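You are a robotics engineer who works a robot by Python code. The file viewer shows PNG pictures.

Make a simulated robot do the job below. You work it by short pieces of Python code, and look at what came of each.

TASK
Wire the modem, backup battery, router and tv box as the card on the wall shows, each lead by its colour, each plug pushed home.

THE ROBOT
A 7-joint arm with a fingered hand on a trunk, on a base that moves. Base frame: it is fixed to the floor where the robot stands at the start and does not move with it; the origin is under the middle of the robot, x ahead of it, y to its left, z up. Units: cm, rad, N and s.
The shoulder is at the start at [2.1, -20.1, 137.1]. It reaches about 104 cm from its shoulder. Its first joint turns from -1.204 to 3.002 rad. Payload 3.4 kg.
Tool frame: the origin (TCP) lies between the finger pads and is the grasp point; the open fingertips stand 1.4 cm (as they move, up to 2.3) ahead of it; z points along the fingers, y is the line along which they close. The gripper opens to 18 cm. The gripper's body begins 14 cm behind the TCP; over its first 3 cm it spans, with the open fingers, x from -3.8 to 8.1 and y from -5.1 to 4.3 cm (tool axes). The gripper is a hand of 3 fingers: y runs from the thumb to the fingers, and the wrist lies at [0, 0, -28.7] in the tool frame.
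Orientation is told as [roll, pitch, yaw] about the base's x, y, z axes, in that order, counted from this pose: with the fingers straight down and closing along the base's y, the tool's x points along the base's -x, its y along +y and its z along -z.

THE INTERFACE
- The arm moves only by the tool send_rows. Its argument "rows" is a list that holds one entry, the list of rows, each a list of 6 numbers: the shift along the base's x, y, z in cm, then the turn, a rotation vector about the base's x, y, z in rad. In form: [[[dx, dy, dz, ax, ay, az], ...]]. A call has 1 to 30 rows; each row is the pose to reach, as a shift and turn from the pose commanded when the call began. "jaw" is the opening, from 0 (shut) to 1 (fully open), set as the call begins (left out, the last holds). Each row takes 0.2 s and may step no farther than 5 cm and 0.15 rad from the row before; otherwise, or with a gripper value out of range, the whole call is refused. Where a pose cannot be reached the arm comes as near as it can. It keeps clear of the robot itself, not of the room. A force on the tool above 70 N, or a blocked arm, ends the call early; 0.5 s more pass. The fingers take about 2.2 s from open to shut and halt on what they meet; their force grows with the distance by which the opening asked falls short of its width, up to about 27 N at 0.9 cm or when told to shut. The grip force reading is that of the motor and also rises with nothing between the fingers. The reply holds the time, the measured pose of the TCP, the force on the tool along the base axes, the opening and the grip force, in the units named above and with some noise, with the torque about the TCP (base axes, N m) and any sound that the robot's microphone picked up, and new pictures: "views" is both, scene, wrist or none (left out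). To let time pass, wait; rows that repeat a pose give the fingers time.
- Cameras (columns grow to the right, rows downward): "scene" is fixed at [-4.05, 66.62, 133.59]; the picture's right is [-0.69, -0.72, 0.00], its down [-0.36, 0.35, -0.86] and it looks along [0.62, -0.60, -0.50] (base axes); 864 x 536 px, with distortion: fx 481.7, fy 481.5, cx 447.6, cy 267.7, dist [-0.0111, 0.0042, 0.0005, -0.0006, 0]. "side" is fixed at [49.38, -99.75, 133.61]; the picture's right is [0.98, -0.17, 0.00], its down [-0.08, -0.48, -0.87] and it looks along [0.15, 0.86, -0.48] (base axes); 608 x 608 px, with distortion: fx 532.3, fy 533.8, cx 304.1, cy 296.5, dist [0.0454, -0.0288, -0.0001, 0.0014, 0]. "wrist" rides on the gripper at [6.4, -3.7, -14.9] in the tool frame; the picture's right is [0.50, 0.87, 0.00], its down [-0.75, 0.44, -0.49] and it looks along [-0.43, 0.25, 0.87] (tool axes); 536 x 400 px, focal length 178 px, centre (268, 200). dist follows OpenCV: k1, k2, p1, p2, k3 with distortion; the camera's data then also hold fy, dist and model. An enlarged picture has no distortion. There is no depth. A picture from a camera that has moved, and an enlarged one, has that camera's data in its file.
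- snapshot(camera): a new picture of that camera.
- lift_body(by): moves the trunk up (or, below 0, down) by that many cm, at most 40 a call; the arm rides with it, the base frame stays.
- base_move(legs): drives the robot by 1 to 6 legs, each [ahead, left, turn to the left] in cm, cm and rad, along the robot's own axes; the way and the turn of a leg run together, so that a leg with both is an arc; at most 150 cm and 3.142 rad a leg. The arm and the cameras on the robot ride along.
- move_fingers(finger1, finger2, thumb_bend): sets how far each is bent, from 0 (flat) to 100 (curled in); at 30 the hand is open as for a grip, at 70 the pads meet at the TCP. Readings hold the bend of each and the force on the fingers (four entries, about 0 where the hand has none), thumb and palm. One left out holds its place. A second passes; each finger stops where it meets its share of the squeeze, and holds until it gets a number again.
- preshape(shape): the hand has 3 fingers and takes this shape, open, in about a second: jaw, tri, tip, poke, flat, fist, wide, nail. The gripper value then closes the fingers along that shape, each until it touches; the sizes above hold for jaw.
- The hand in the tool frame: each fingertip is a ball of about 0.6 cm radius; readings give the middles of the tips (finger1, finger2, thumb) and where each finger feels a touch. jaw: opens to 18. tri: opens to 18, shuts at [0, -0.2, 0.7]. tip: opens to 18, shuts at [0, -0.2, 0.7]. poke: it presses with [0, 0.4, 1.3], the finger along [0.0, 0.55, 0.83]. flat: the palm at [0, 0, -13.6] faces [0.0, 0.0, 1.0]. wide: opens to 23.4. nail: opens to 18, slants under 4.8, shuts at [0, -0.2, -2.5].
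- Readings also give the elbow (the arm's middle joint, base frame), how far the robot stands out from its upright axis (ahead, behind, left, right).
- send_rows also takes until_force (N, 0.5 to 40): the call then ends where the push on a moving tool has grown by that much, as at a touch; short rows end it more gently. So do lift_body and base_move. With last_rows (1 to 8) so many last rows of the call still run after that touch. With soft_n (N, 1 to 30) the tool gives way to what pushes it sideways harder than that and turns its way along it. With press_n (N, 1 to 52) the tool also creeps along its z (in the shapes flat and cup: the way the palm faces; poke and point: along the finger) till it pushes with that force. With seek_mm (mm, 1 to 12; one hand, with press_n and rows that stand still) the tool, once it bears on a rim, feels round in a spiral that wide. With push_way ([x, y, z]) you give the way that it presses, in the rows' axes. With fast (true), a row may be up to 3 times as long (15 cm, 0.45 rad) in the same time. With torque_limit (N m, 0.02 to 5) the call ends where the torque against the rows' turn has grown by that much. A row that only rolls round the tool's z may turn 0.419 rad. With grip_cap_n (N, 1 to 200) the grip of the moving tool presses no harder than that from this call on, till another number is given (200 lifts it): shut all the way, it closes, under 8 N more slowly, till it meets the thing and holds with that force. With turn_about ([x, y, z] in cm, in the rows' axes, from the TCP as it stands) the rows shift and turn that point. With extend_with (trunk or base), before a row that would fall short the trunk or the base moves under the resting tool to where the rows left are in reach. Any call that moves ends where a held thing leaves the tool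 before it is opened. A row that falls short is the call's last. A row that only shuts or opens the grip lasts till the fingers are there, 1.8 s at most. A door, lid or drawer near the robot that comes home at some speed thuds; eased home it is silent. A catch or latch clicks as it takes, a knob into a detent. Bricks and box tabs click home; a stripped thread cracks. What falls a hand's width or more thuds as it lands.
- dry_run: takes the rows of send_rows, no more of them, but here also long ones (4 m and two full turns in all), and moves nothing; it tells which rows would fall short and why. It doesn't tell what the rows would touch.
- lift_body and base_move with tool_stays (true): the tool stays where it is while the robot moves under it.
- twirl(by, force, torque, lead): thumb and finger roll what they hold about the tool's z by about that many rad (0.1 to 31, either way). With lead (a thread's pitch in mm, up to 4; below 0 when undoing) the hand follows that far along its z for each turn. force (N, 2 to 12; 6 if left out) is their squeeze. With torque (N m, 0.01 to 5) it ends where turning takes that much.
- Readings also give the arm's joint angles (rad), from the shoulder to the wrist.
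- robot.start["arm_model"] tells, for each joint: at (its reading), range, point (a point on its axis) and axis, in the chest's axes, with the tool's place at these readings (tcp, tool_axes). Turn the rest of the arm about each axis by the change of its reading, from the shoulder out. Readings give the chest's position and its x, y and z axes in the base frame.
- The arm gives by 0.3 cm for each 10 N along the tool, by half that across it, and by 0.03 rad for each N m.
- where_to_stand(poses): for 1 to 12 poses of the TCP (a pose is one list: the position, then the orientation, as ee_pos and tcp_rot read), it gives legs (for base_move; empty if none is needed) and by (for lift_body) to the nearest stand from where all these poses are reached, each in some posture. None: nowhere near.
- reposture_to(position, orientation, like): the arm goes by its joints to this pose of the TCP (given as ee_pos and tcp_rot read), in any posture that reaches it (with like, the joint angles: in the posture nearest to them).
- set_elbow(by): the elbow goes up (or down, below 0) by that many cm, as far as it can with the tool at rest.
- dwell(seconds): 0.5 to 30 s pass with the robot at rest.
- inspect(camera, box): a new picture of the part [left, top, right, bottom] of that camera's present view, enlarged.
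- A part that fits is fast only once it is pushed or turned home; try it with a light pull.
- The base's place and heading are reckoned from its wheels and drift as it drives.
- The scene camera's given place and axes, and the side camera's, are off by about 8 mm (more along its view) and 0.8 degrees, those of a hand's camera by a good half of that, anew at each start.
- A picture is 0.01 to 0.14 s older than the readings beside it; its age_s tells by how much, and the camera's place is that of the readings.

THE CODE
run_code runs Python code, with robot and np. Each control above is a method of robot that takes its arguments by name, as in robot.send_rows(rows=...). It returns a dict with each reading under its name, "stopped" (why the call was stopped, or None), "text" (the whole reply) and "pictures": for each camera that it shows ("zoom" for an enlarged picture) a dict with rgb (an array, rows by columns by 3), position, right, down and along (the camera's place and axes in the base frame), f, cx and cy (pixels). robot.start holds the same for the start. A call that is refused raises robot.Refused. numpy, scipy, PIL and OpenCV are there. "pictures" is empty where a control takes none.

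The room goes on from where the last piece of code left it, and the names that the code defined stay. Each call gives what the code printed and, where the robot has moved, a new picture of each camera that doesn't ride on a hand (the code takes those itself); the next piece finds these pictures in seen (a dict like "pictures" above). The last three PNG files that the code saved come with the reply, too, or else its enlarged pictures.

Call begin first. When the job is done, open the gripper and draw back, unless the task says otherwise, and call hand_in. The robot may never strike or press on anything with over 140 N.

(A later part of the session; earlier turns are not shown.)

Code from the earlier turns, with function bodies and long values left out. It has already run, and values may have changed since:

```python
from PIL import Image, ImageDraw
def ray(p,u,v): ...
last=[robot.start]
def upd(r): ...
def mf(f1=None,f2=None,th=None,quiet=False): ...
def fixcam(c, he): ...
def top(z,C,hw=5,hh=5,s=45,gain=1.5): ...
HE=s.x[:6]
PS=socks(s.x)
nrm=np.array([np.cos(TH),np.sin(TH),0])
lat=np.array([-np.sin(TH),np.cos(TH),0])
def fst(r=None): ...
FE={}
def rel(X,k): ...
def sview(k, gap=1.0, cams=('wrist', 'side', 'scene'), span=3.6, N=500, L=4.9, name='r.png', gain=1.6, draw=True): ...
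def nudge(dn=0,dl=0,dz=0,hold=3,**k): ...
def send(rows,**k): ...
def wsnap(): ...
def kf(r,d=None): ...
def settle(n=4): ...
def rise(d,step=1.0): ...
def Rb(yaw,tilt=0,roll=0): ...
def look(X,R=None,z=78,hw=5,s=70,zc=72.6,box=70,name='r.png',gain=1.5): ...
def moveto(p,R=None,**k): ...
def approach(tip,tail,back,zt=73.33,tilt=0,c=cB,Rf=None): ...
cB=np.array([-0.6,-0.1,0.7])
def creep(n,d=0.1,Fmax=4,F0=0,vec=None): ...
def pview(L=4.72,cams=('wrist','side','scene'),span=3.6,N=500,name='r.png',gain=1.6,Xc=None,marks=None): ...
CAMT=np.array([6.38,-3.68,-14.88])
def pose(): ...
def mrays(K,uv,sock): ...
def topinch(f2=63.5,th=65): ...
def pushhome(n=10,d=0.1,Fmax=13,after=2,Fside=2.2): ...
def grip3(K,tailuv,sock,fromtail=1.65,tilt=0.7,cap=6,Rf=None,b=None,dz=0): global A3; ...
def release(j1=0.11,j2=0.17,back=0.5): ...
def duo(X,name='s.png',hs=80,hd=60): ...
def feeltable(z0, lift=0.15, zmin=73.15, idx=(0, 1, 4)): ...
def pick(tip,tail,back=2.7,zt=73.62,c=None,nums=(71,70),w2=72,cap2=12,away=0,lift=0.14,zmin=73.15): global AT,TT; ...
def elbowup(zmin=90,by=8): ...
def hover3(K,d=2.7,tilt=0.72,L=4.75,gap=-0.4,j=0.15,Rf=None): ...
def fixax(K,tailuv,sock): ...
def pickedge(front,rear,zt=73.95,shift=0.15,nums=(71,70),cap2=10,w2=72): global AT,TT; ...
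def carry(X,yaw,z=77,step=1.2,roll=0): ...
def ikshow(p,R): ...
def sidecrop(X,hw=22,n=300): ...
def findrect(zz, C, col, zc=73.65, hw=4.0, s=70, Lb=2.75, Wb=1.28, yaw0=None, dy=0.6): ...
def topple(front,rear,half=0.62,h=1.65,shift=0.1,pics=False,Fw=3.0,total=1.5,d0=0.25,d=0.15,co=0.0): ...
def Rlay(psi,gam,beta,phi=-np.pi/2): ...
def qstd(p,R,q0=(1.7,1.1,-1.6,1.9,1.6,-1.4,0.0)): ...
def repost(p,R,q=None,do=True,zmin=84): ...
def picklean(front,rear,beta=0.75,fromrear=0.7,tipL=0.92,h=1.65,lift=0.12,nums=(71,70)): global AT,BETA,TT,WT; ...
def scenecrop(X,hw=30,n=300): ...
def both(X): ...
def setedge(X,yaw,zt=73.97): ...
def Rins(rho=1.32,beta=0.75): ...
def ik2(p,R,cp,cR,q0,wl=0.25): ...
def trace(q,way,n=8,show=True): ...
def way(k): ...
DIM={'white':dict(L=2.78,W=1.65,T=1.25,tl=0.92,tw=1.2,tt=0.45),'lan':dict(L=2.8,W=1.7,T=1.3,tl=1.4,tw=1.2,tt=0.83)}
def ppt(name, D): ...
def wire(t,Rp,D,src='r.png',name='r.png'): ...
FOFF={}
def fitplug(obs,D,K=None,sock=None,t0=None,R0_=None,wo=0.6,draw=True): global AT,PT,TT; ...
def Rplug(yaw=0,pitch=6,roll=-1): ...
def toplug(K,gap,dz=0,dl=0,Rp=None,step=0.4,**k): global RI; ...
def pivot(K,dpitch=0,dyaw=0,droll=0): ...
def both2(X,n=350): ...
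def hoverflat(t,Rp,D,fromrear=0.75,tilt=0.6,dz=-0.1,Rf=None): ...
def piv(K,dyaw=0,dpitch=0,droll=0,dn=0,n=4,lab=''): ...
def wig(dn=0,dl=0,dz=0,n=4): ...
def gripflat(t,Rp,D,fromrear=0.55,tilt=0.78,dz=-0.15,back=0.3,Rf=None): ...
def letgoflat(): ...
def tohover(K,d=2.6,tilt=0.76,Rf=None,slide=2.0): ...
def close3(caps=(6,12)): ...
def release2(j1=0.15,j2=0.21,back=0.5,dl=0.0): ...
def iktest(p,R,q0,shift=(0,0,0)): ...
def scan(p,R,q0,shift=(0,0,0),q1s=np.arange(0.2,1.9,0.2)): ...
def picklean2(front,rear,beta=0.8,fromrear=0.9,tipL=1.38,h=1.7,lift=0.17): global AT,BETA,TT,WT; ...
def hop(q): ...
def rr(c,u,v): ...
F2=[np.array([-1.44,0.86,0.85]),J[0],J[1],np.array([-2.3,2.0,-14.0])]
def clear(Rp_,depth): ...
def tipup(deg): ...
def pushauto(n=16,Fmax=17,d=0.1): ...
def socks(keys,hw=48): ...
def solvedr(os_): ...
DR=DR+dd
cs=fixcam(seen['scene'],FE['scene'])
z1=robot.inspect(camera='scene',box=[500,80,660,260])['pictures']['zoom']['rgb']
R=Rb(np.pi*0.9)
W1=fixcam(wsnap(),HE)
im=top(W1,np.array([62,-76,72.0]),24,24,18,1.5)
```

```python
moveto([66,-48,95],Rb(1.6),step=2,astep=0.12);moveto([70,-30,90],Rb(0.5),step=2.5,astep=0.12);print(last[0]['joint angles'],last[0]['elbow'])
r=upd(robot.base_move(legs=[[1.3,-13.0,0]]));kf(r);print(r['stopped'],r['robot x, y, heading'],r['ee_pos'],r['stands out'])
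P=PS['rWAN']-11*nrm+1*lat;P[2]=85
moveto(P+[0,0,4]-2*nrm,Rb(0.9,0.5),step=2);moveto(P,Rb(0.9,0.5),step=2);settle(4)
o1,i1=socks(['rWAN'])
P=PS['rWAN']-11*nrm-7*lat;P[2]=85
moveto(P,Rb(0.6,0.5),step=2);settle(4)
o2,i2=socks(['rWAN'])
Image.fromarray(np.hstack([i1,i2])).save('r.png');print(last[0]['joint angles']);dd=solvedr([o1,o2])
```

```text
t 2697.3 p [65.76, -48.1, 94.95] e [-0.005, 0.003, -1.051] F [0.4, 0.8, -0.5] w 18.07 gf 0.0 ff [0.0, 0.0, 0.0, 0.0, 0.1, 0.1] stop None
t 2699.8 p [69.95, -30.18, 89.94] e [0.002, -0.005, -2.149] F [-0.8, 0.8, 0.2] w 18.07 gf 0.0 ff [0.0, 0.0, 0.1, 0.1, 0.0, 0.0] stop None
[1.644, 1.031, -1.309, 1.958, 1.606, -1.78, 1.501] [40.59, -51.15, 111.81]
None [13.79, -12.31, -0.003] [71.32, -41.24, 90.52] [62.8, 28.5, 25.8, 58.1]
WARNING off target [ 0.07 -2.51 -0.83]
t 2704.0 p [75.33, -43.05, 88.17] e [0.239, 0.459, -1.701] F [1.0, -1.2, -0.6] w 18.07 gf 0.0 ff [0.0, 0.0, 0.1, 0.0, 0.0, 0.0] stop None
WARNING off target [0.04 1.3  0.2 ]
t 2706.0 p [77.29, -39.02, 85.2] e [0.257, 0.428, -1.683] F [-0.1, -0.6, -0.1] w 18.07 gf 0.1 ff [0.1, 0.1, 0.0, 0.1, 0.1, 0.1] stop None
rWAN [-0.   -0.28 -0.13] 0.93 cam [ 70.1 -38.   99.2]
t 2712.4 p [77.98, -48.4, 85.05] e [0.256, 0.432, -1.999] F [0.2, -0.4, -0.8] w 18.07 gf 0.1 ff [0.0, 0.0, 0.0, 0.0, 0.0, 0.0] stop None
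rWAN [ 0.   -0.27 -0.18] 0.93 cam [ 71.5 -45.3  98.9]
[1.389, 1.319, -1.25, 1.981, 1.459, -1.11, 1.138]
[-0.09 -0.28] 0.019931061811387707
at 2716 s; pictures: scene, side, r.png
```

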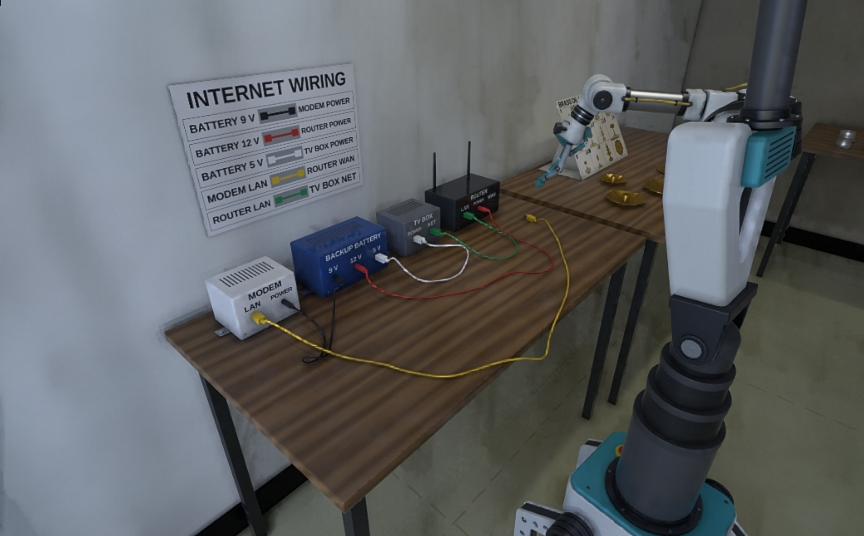

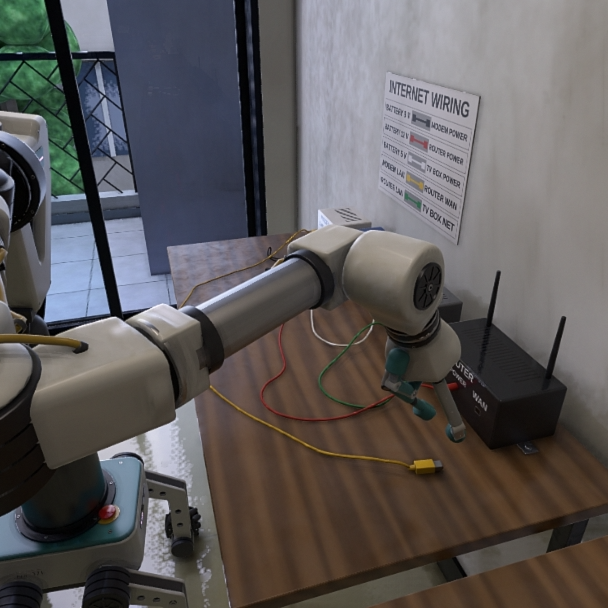

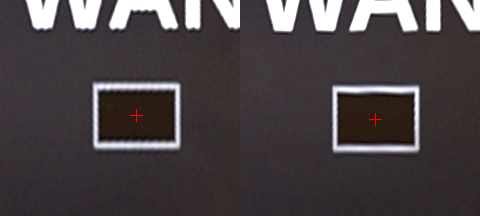

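```python
DR=DR+dd;print(DR);K='rWAN'
moveto([76,-50,84],Rb(0.2),step=2)
zz,C,im=look([78,-45.5],Rb(0.2),z=79,zc=73.7,hw=5,s=80);print(last[0]['joint angles'],last[0]['elbow'])
fr,re_=findrect(zz,C,'yellow',zc=73.7,hw=4,yaw0=0.2)
a=(fr-re_)/np.linalg.norm(fr-re_);re_=fr-2.75*a;h=np.arctan2(a[1],a[0]);print(fr,re_,h)
r=last[0];cp=np.array(r['chest position']);cR=np.array(r['chest axes']).T;print(cp)
G=np.r_[re_+0.9*a,73.55];R=Rb(h,0.8);q,e=ikshow(G-R@cB,R)
Ri=Rins(1.35,0.8);Pi=PS[K]-3.5*nrm-Ri@cB
scan(Pi,Ri,[0.66,1.1,-0.6,1.42,2.5,-0.78,1.04]);fst()
```

```text
[-0.19 -0.49  0.  ]
t 2717.5 p [75.72, -50.5, 84.11] e [-0.005, -0.003, -2.447] F [0.2, -0.3, 0.1] w 18.07 gf 0.0 ff [0.0, 0.1, 0.1, 0.0, 0.1, 0.0] stop None
t 2721.6 p [75.79, -51.61, 79.03] e [0.0, 0.006, -2.457] F [-0.1, -0.9, -0.6] w 18.07 gf 0.0 ff [0.0, 0.0, 0.0, 0.0, 0.0, 0.0] stop None
[1.461, 1.058, -1.342, 1.716, 1.442, -1.587, 1.527] [41.01, -64.4, 107.74]
body [ 77.43 -45.98] len 2.85 wid 1.59 yaw -0.12
[ 78.84 -46.15] [ 76.11 -45.82] -0.11990397613420728
[ 18.18 -12.92 112.78]
[ 0.89  1.27 -1.33  2.16  0.19 -0.99  2.54] 0.0 elbow [ 30.3  -67.95 102.45] wrist [ 56.27 -43.75  94.45]
   [ 0.4   0.75 -0.07  1.45  2.04 -0.93  1.18] elbow [ 30. -58.  86.] wrist [ 66. -63.  81.]
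   [ 0.6   1.01 -0.57  1.37  2.57 -0.74  0.89] elbow [ 32. -64.  94.] wrist [ 66. -63.  81.]
   [ 0.8   1.08 -0.89  1.32  2.86 -0.72  0.71] elbow [ 34. -65.  98.] wrist [ 66. -63.  81.]
   [100.0, 63.0, 65.0] [[-2.54, -1.37, -18.73], [-1.94, 1.18, 0.72], [-0.08, -1.74, 0.73]] [0.0, 0.0, 0.0, 0.0, 0.0, 0.0] None F [-0.1, -0.9, -0.6] [75.79, -51.61, 79.03]
at 2722 s; pictures: scene, side, r.png
```

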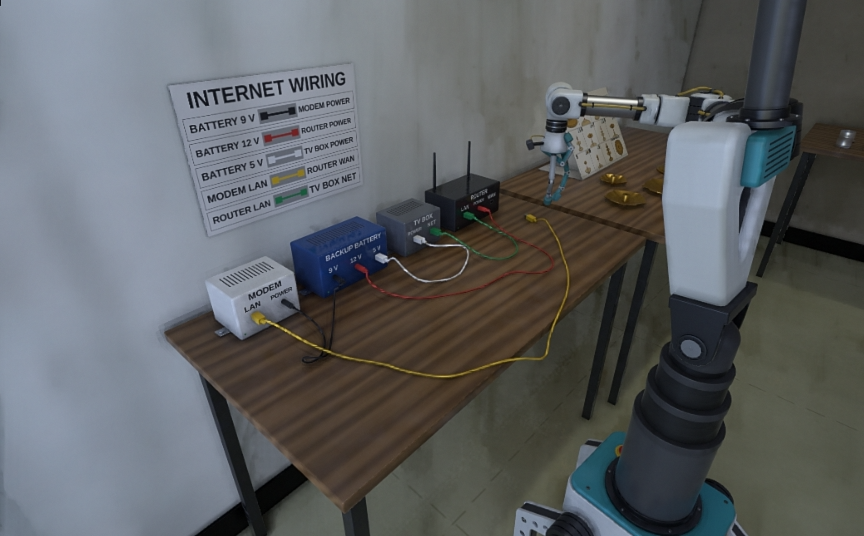

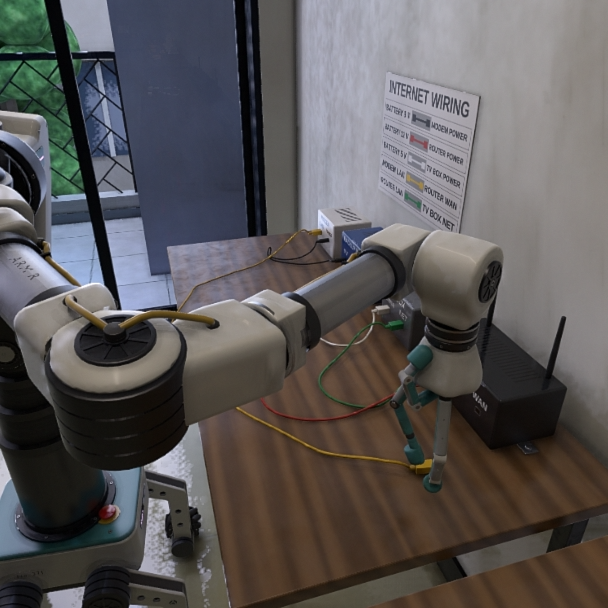

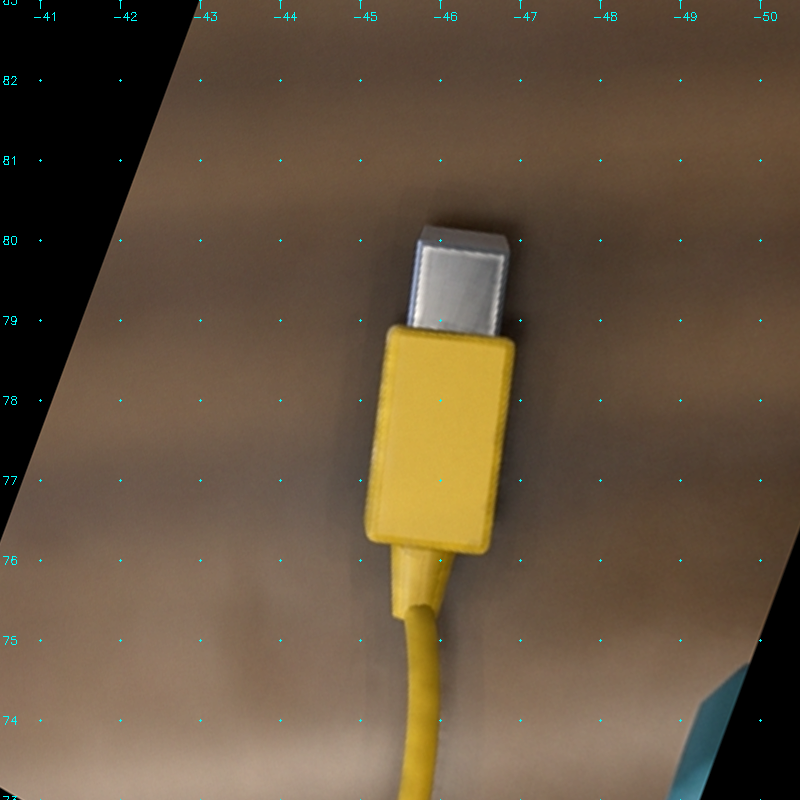

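```python
print(cB,zz['position'] if 'position' in zz else None)
fr,re_=findrect(zz,C,'yellow',zc=73.25,hw=4,yaw0=0.0)
a=(fr-re_)/np.linalg.norm(fr-re_);cen=(fr+re_)/2;tip=cen+(1.4+1.35)*a;tail=cen-2.4*a;print(tip,tail)
mf(None,60,63)
u=np.array([0.45,-0.89,0]);T=np.array(last[0]['fingertips']);print('along pinch',T[1]@u,T[2]@u,cB@u)
c=cB+0.2*u
send([[0]*6],grip_cap_n=6)
G,R,p=approach(tip,tail,2.6,zt=73.95,c=c);fst()
TT=c+2.6*np.array([0.89,0.45,0])+[0,0,0.5];AT=np.array([0.89,0.45,0.0])
pview(L=5.2,span=4.5)
```

```text
[-0.6 -0.1  0.7] [ 78.51 -44.16  93.9 ]
body [ 77.42 -46.01] len 2.92 wid 1.63 yaw -0.123
[ 80.15 -46.35] [ 75.04 -45.72]
[100.0, 60.0, 63.0] [[-2.54, -1.37, -18.73], [-2.52, 1.46, 0.79], [0.03, -2.26, 0.74]] [0.0, 0.1, 0.1, 0.0, 0.1, 0.0] 18.12 0.1 None
along pinch -2.4334000000000002 2.0248999999999997 -0.18100000000000002
t 2727.6 p [77.84, -46.47, 73.9] e [-0.003, 0.005, -2.77] F [-0.3, 0.3, -0.5] w 18.12 gf 0.0 ff [0.0, 0.1, 0.1, 0.0, 0.1, 0.1] stop None
   [100.0, 60.0, 63.0] [[-2.54, -1.37, -18.73], [-2.52, 1.46, 0.79], [0.03, -2.26, 0.74]] [0.0, 0.1, 0.1, 0.0, 0.1, 0.1] None F [-0.3, 0.3, -0.5] [77.84, -46.47, 73.9]
at 2728 s; pictures: scene, side, r.png
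```

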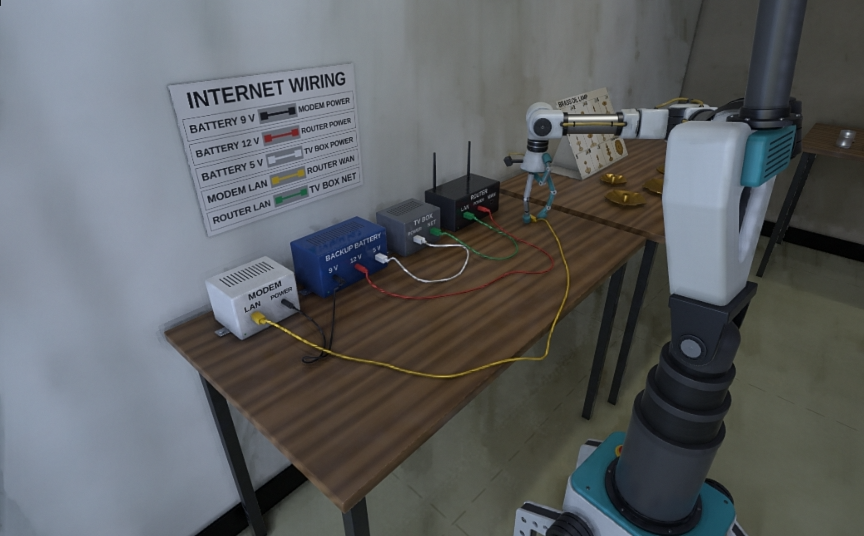

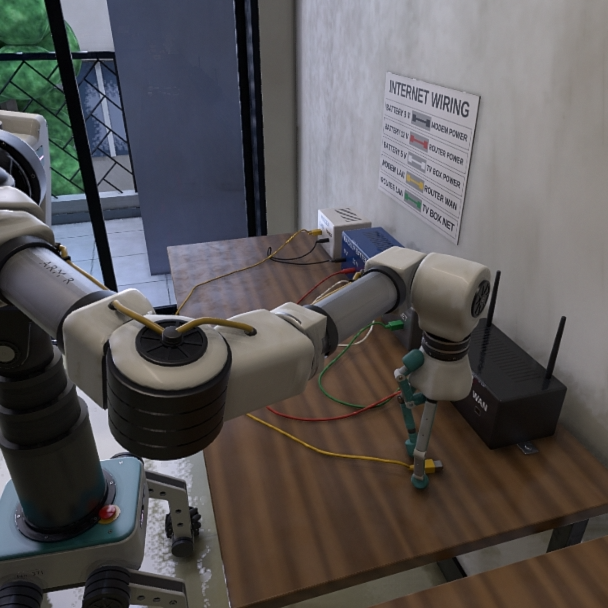

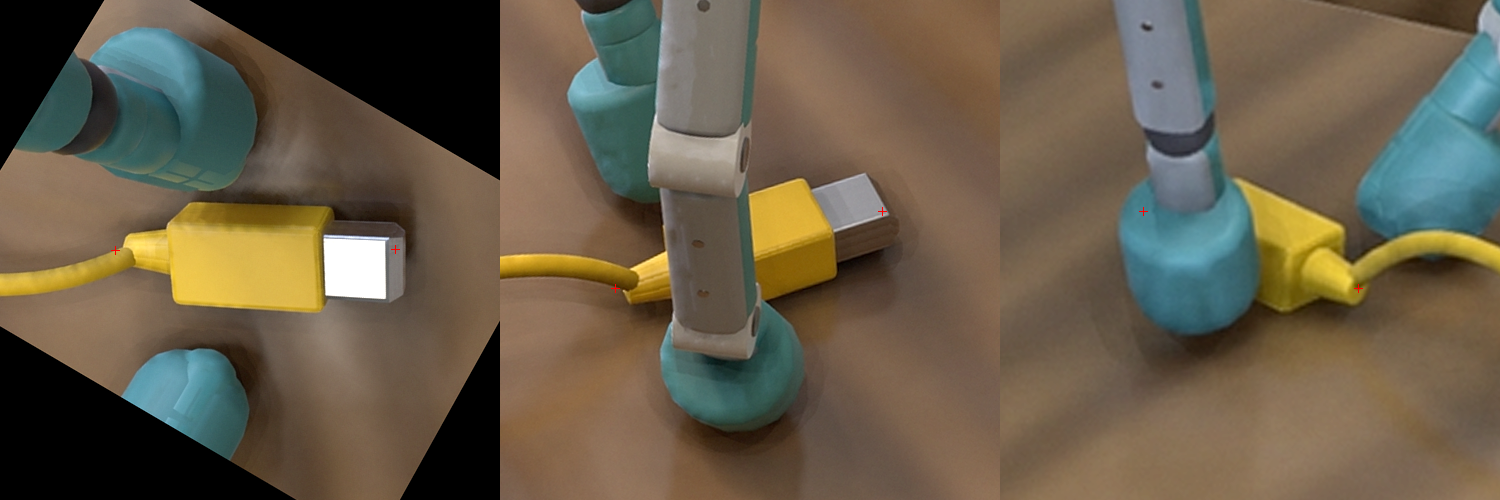

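```python
a3=np.r_[a,0];Gp=np.r_[tip,0]-2.25*a3+0.08*np.array([a[1],-a[0],0]);R=Rb(np.arctan2(a[1],a[0])+0.07);p=Gp-R@c;p[2]=73.7
moveto(p,R,step=0.2,astep=0.04);fst()
feeltable(73.7,0.14,73.15);fst()
mf(None,71,70,quiet=True);fst();upd(robot.dwell(seconds=1));fst()
moveto(pose()[0]+[0,0,1.0],None,step=0.25);fst()
assert last[0]['finger forces'][1]>0.8
send([[0]*6]*2,grip_cap_n=12);mf(None,72,None,quiet=True);upd(robot.dwell(seconds=1));fst()
AT=R.T@a3;TT=c+2.25*AT+[0,0,0.3]
pview(L=5.2,span=4.0)
```

```text
t 2729.2 p [78.19, -46.66, 73.72] e [0.001, -0.001, -2.709] F [-0.2, -0.3, -0.2] w 18.12 gf 0.1 ff [0.0, 0.0, 0.0, 0.0, 0.0, 0.0] stop None
   [100.0, 60.0, 63.0] [[-2.54, -1.37, -18.73], [-2.52, 1.46, 0.79], [0.03, -2.26, 0.74]] [0.0, 0.0, 0.0, 0.0, 0.0, 0.0] None F [-0.2, -0.3, -0.2] [78.19, -46.66, 73.72]
  table felt at 73.38 1.0 [None, None, [0.07, -2.37, 1.42]]
   [100.0, 60.0, 63.0] [[-2.54, -1.37, -18.73], [-2.67, 1.49, 0.73], [-0.1, -2.16, 0.8]] [0.0, 0.1, 0.0, 0.1, 0.0, 0.0] None F [-0.3, -0.4, -0.3] [78.18, -46.57, 73.58]
   [100.0, 65.0, 69.0] [[-2.54, -1.37, -18.73], [-1.43, 0.93, 0.78], [0.0, -1.04, 0.89]] [0.0, 2.5, 0.0, 0.0, 2.5, 0.0] [None, [-1.24, 0.59, 0.77], [-0.31, -0.77, 0.79]] F [0.7, 1.0, -0.1] [78.19, -46.57, 73.59]
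   [100.0, 64.0, 69.0] [[-2.54, -1.37, -18.73], [-1.54, 1.15, 0.92], [-0.03, -0.83, 0.72]] [0.0, 4.2, 0.0, 0.0, 4.0, 0.0] [None, [-1.27, 0.81, 0.79], [-0.23, -0.51, 0.86]] F [0.2, -0.4, 0.6] [78.19, -46.57, 73.6]
t 2736.9 p [78.33, -46.71, 74.45] e [0.003, -0.003, -2.71] F [-0.1, 0.8, 0.1] w 18.1 gf 3.7 ff [0.0, 3.9, 0.0, 0.0, 3.9, 0.1] stop None
   [100.0, 64.0, 69.0] [[-2.68, -1.14, -18.66], [-1.55, 1.21, 0.95], [-0.03, -0.83, 0.72]] [0.0, 3.9, 0.0, 0.0, 3.9, 0.1] [None, [-1.27, 0.77, 0.78], [-0.25, -0.36, 0.78]] F [-0.1, 0.8, 0.1] [78.33, -46.71, 74.45]
   [100.0, 65.0, 69.0] [[-2.68, -1.14, -18.66], [-1.51, 1.12, 0.79], [-0.06, -0.79, 0.72]] [0.0, 5.7, 0.0, 0.0, 5.7, 0.0] [None, [-1.25, 0.72, 0.81], [-0.34, -0.55, 0.91]] F [0.0, -0.2, -0.3] [78.31, -46.72, 74.45]
at 2740 s; pictures: scene, side, r.png
```

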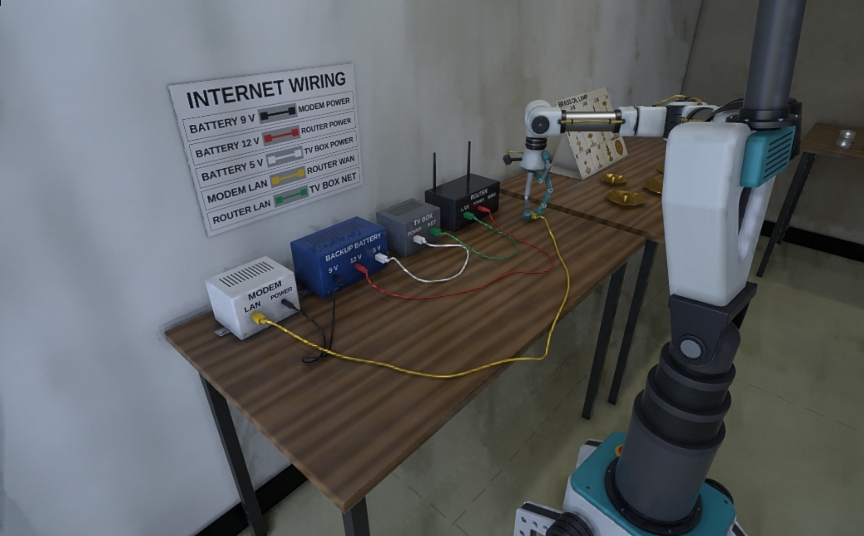

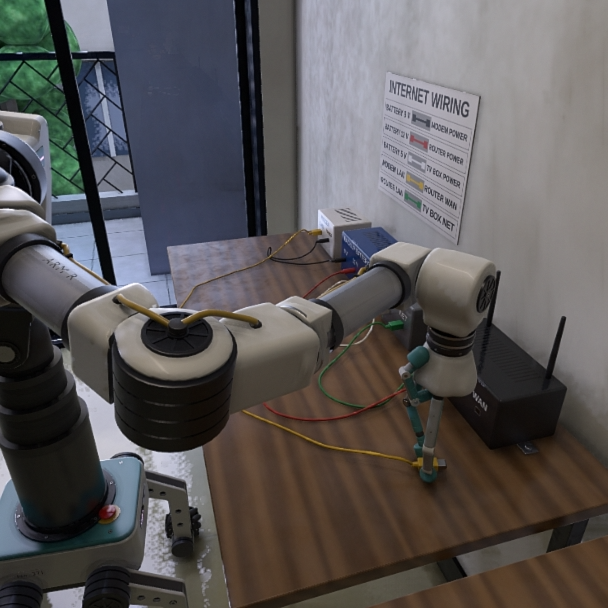

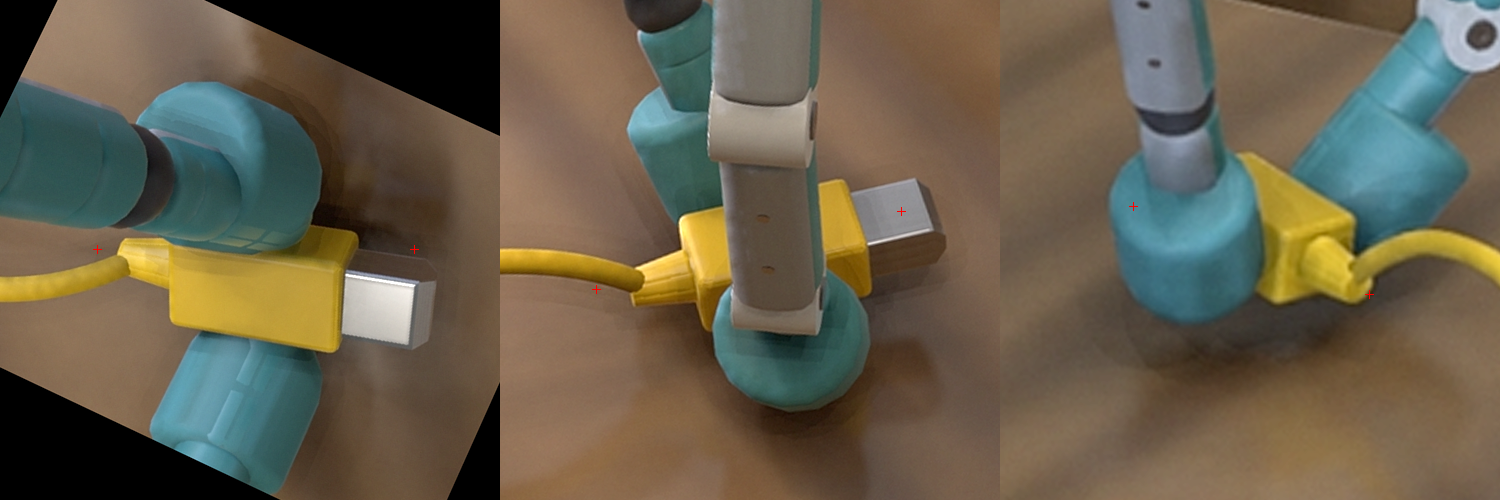

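```python
D=DIM['lan']
obs={'wrist':{'frt':(339,352),'rrt':(172,322),'flt':(342,266),'flb':(357,232)},'side':{'flt':(845,180),'frt':(865,245),'rlt':(682,217),'rrt':(698,287),'frb':(872,290),'rrb':(706,331)},'scene':{'rlt':(1281,228),'rlb':(1274,304),'rrt':(1355,215)}}
t,Rp=fitplug(obs,D,K,wo=0.3)
```

```text
tip [-8.78 -6.48 -2.65] yaw,pitch(down+),roll(left up+) [-21.28  -5.68   3.47] rms 2.7 offs [ 0. -3.  1. -3.  4. -2.]
in hand TT [1.26 1.81 0.55] a [ 0.76  0.64 -0.1 ] n [-0.12 -0.01 -0.99]
at 2740 s; pictures: w.png
```

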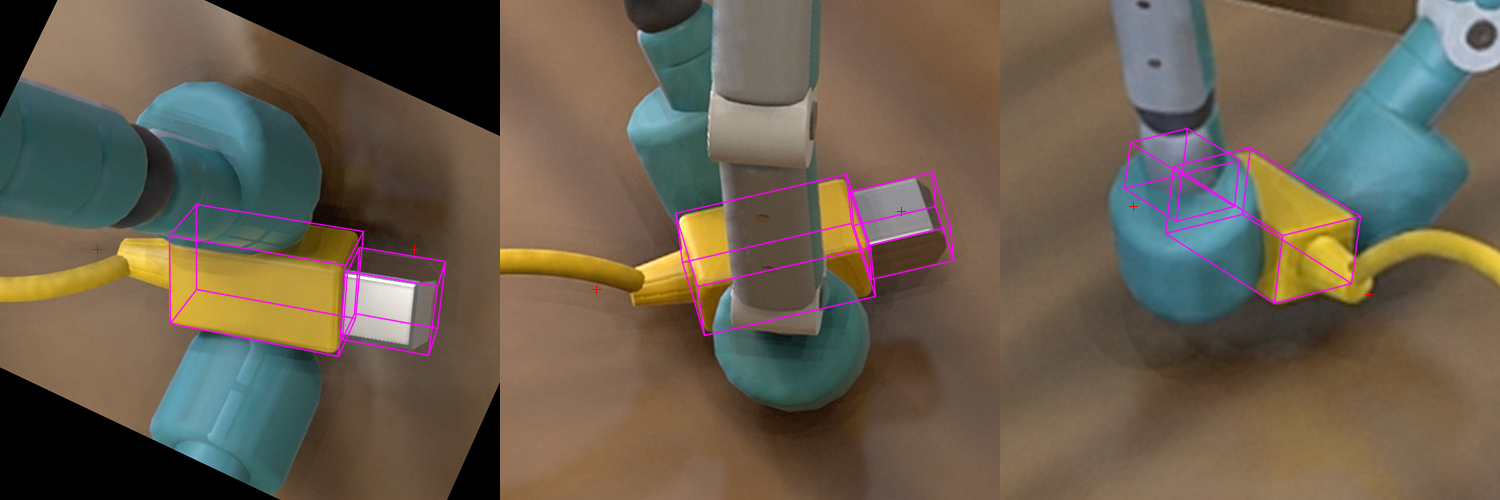

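```python
rise(2.8);fst()
toplug(K,5,dz=0.3,dl=-2,Rp=Rplug(-8,-2,1),step=0.8);fst()
toplug(K,1.2,dz=0.0,Rp=Rplug(0,0,0),step=0.4,hold=1);fst();print(last[0]['joint angles'],last[0]['elbow'])
sview(K,1.2,draw=False,L=4.4,span=3.8)
```

```text
[100.0, 65.0, 69.0] [[-2.68, -1.14, -18.66], [-1.51, 1.12, 0.79], [-0.06, -0.79, 0.72]] [0.0, 5.7, 0.0, 0.0, 5.7, 0.1] [None, [-1.33, 0.68, 0.75], [-0.28, -0.44, 0.78]] F [0.1, -0.7, 0.1] [78.21, -46.56, 77.27]
t 2743.4 p [81.36, -42.33, 77.58] e [-0.007, -0.076, -2.478] F [-0.2, 0.5, -0.4] w 18.11 gf 6.3 ff [0.0, 5.8, 0.1, 0.0, 5.8, 0.0] stop None
   [100.0, 65.0, 69.0] [[-2.68, -1.14, -18.66], [-1.51, 1.12, 0.79], [-0.06, -0.79, 0.72]] [0.0, 5.8, 0.1, 0.0, 5.8, 0.0] [None, [-1.29, 0.65, 0.75], [-0.31, -0.46, 0.73]] F [-0.2, 0.5, -0.4] [81.36, -42.33, 77.58]
t 2746.2 p [84.94, -40.15, 77.33] e [-0.015, -0.116, -2.342] F [-0.3, -0.5, -0.3] w 18.11 gf 6.3 ff [0.0, 5.8, 0.0, 0.1, 5.7, 0.1] stop None
   [100.0, 64.0, 69.0] [[-2.68, -1.14, -18.66], [-1.51, 1.12, 0.79], [-0.06, -0.79, 0.72]] [0.0, 5.8, 0.0, 0.1, 5.7, 0.1] [None, [-1.31, 0.66, 0.83], [-0.31, -0.57, 0.74]] F [-0.3, -0.5, -0.3] [84.94, -40.15, 77.33]
[1.536, 0.595, -1.431, 1.258, 1.41, -1.679, 1.426] [52.88, -51.31, 106.93]
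wrist socket seen at [ 0.    0.46 -0.56] 0.18 False
side socket seen at [ 0.    0.02 -0.01] 0.76 True
scene socket seen at [ 0.   -0.11 -0.02] 0.86 True
at 2747 s; pictures: scene, side, r.png
```

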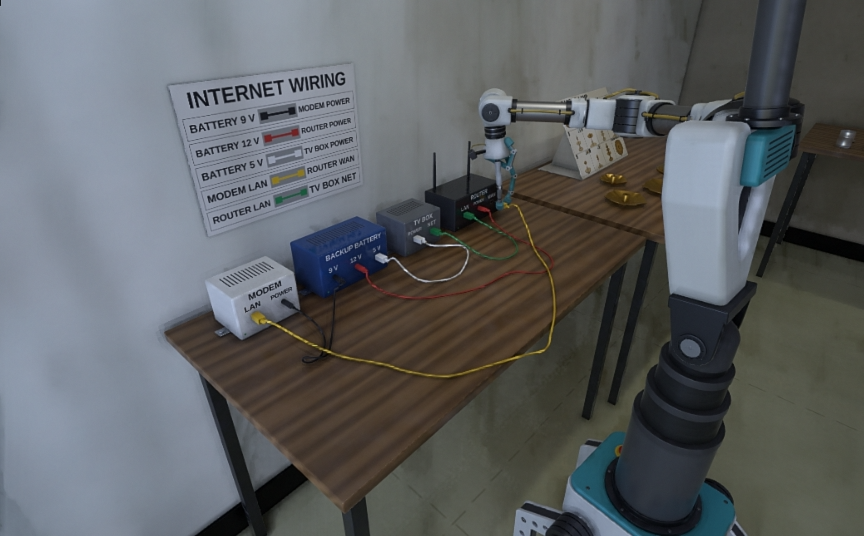

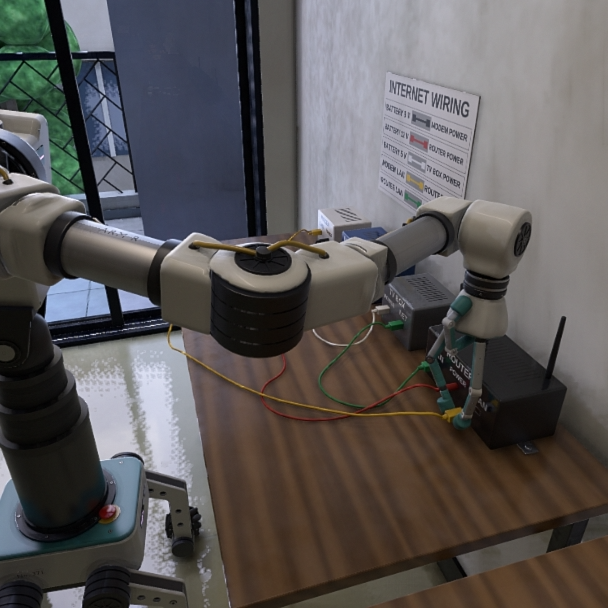

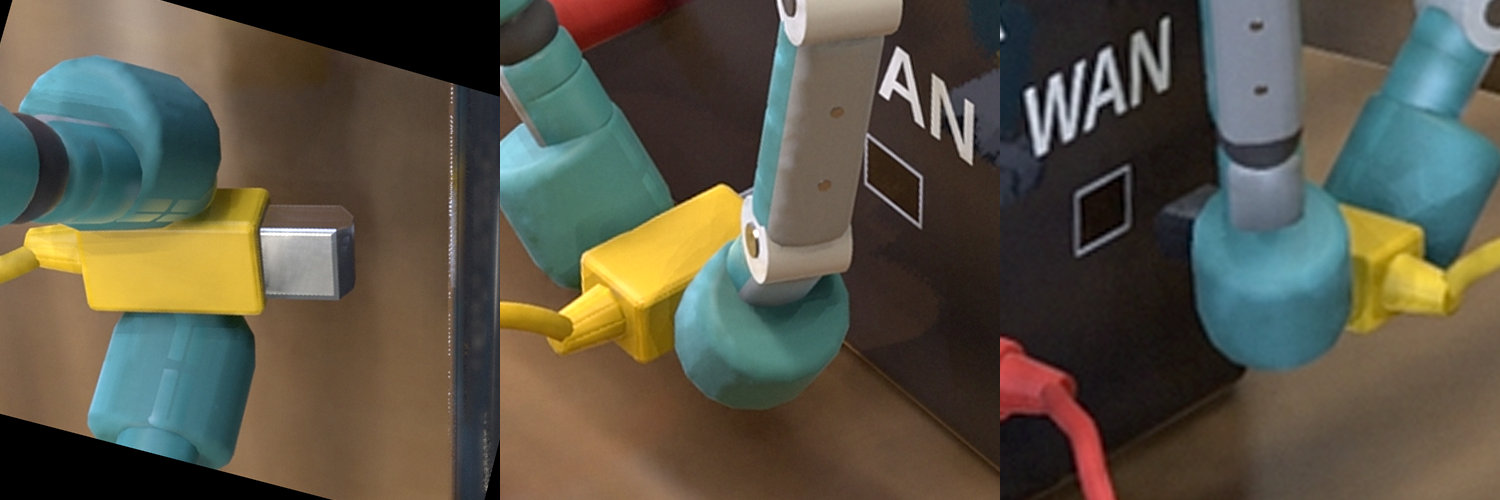

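```python
obs={'wrist':{'frt':(260,316),'rrt':(88,310),'flt':(251,222),'flb':(268,189)},'side':{'rlt':(581,253),'rrt':(639,302),'rrb':(642,362),'flt':(725,183)},'scene':{'rrt':(1422,226),'rlt':(1366,257),'rlb':(1361,333)}}
sock={'side':(893.5,180.5),'scene':(1103,211)}
t,Rp=fitplug(obs,D,K,sock=sock,wo=0.3)
```

```text
tip [-1.26 -0.04  0.18] yaw,pitch(down+),roll(left up+) [-1.46 -0.82 -1.  ] rms 1.6 offs [ 6. -4. -0.  0. -0. -0.]
in hand TT [1.15 1.78 0.37] a [ 0.75  0.66 -0.11] n [-0.12 -0.04 -0.99]
at 2747 s; pictures: w.png
```

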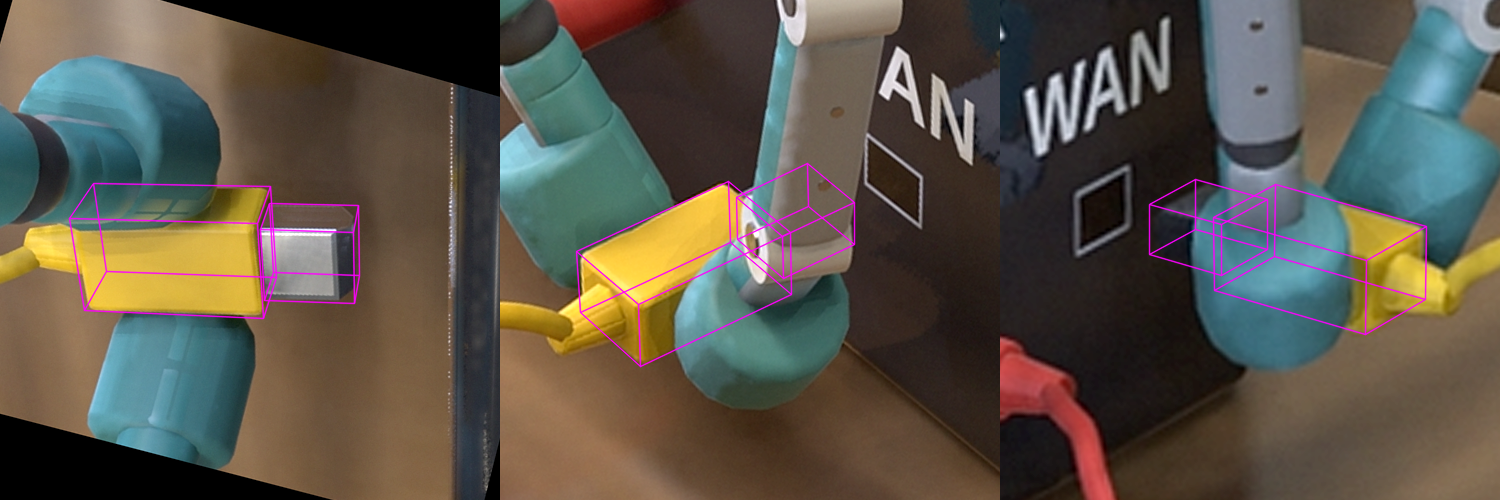

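```python
toplug(K,0.35,dz=0.0,Rp=Rplug(0,0,0),step=0.25,hold=1);fst()
p,R=pose();print([rel(p+R@x,K).round(2) for x in F2])
sview(K,0.35,draw=False,L=4.4,span=3.6)
```

```text
t 2747.8 p [85.85, -39.95, 77.26] e [-0.037, -0.118, -2.318] F [-0.3, 0.5, -0.3] w 18.11 gf 5.5 ff [0.1, 5.8, 0.0, 0.0, 5.8, 0.1] stop None
   [100.0, 64.0, 69.0] [[-2.68, -1.14, -18.66], [-1.51, 1.12, 0.79], [-0.06, -0.79, 0.72]] [0.1, 5.8, 0.0, 0.0, 5.8, 0.1] [None, [-1.22, 0.68, 0.85], [-0.36, -0.44, 0.82]] F [-0.3, 0.5, -0.3] [85.85, -39.95, 77.26]
[array([-2.93, -1.  , -0.12]), array([-3.05, -3.69,  2.5 ]), array([-3.02, -4.89,  7.4 ]), array([-1.16, -1.69, 14.67])]
wrist socket seen at [-0.   -0.32 -0.8 ] 0.06 False
side socket seen at [ 0.    0.57 -0.6 ] 0.24 False
scene socket seen at [-0.   -0.09 -0.02] 0.74 True
at 2748 s; pictures: scene, side, r.png
```

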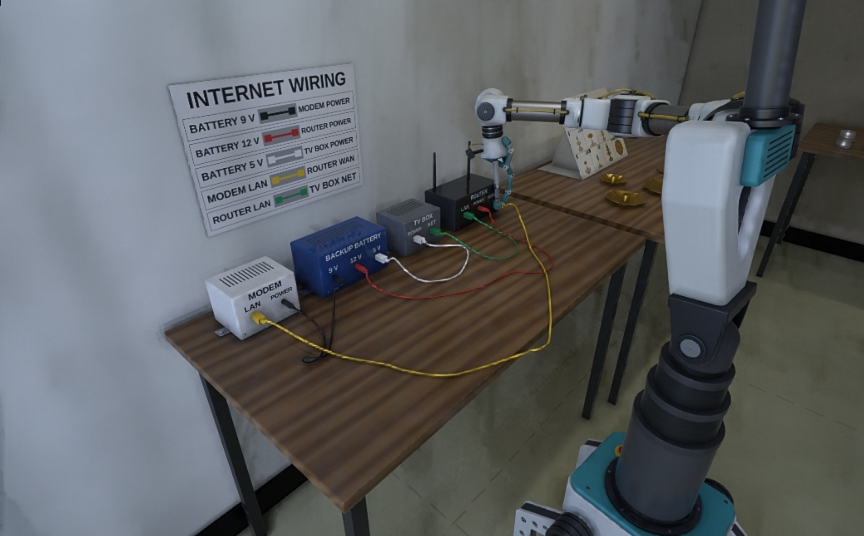

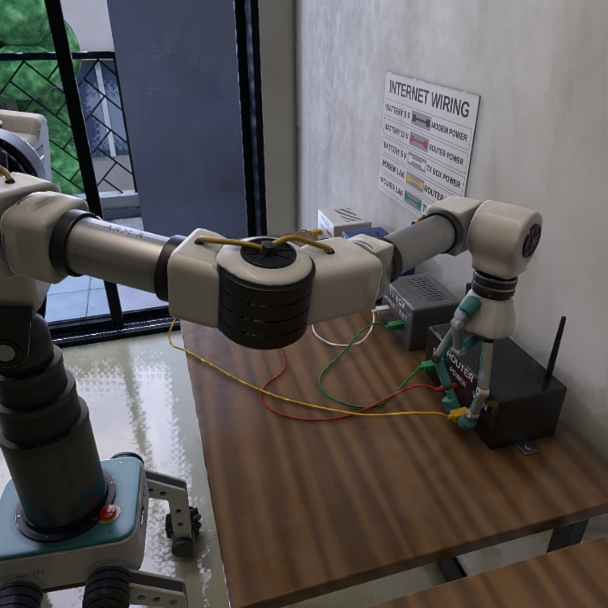

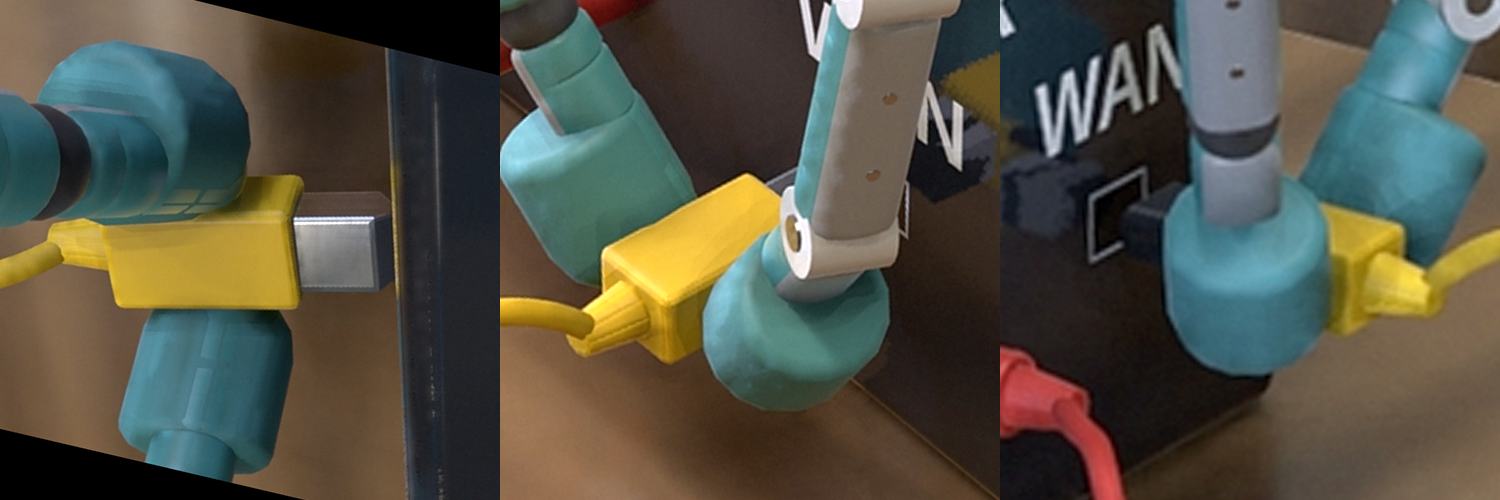

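```python
obs={'wrist':{'frt':(297,310),'rrt':(116,307),'flt':(288,210),'flb':(304,177)},'side':{'rlt':(601,249),'rrt':(665,301),'rrb':(668,363),'flt':(750,172)},'scene':{'rrt':(1402,222),'rlt':(1342,255),'rlb':(1340,337)}}
sock={'side':(877,187),'scene':(1118,215.5)}
t,Rp=fitplug(obs,D,K,sock=sock,wo=0.3);SO={c:FOFF[c].copy() for c in FOFF}
e=rel(t,K)
if abs(e[1])<0.3 and abs(e[2])<0.3:
    nudge(0.0,-0.9*e[1],-0.9*e[2]);creep(13,0.1,Fmax=3.6)
    sview(K,-0.5,draw=False,L=4.4,span=3.6)
```

```text
tip [-0.33 -0.03  0.06] yaw,pitch(down+),roll(left up+) [-0.43 -0.78 -1.22] rms 1.8 offs [  6. -10.  -0.   0.  -0.  -0.]
in hand TT [1.11 1.83 0.33] a [ 0.74  0.66 -0.12] n [-0.11 -0.06 -0.99]
t 2749.2 p [85.77, -39.96, 77.24] e [-0.035, -0.118, -2.316] F [0.3, -0.4, 0.8] w 18.11 gf 5.9 ff [0.1, 5.8, 0.0, 0.1, 5.8, 0.0] stop None
0.1 F [-0.22  0.01  0.03] [[-1.51, 1.12, 0.79], [-0.06, -0.79, 0.72]] [0.0, 5.7, 5.8]  
0.2 F [-0.13 -0.17  0.27] [[-1.51, 1.12, 0.79], [-0.06, -0.79, 0.72]] [0.0, 5.8, 5.8]  
0.3 F [ 0.17 -0.33 -0.28] [[-1.51, 1.12, 0.79], [-0.06, -0.79, 0.72]] [0.0, 5.8, 5.8]  
0.4 F [-0.36  0.15 -0.03] [[-1.51, 1.12, 0.79], [-0.06, -0.79, 0.72]] [0.0, 5.8, 5.8]  
0.5 F [-0.79  0.45 -0.18] [[-1.51, 1.06, 0.8], [-0.06, -0.79, 0.72]] [0.0, 5.8, 5.8]  
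0.6 F [-0.42 -0.36 -0.35] [[-1.51, 1.06, 0.8], [-0.06, -0.79, 0.72]] [0.0, 5.7, 5.8]  
0.7 F [-0.41 -0.03 -0.15] [[-1.51, 1.06, 0.8], [-0.06, -0.79, 0.72]] [0.0, 5.6, 5.7]  
0.8 F [-1.21  0.01  0.41] [[-1.59, 1.02, 0.91], [-0.01, -0.8, 0.72]] [0.0, 5.7, 5.8]  
0.9 F [-1.41  0.25 -0.24] [[-1.59, 1.02, 0.91], [0.03, -0.94, 0.85]] [0.0, 5.4, 5.8]  
1.0 F [-1.92  0.68 -0.04] [[-1.66, 0.92, 0.75], [0.03, -0.94, 0.85]] [0.0, 5.5, 5.8]  
1.1 F [-2.39  0.21  0.08] [[-1.7, 0.86, 0.78], [0.03, -0.94, 0.85]] [0.0, 5.5, 5.9]  
1.2 F [-2.97  0.59 -0.09] [[-1.7, 0.86, 0.78], [0.03, -0.94, 0.85]] [0.0, 5.2, 5.7]  
1.3 F [-3.53  0.45 -0.31] [[-1.67, 0.76, 0.83], [0.03, -0.94, 0.85]] [0.0, 5.4, 5.8]  
wrist socket seen at [-0.    0.6   0.58] 0.27 False
side socket seen at [-0.   -0.46  0.57] 0.21 False
scene socket seen at [-0.    0.45  0.78] 0.19 False
at 2759 s; pictures: scene, side, w.png, r.png
```

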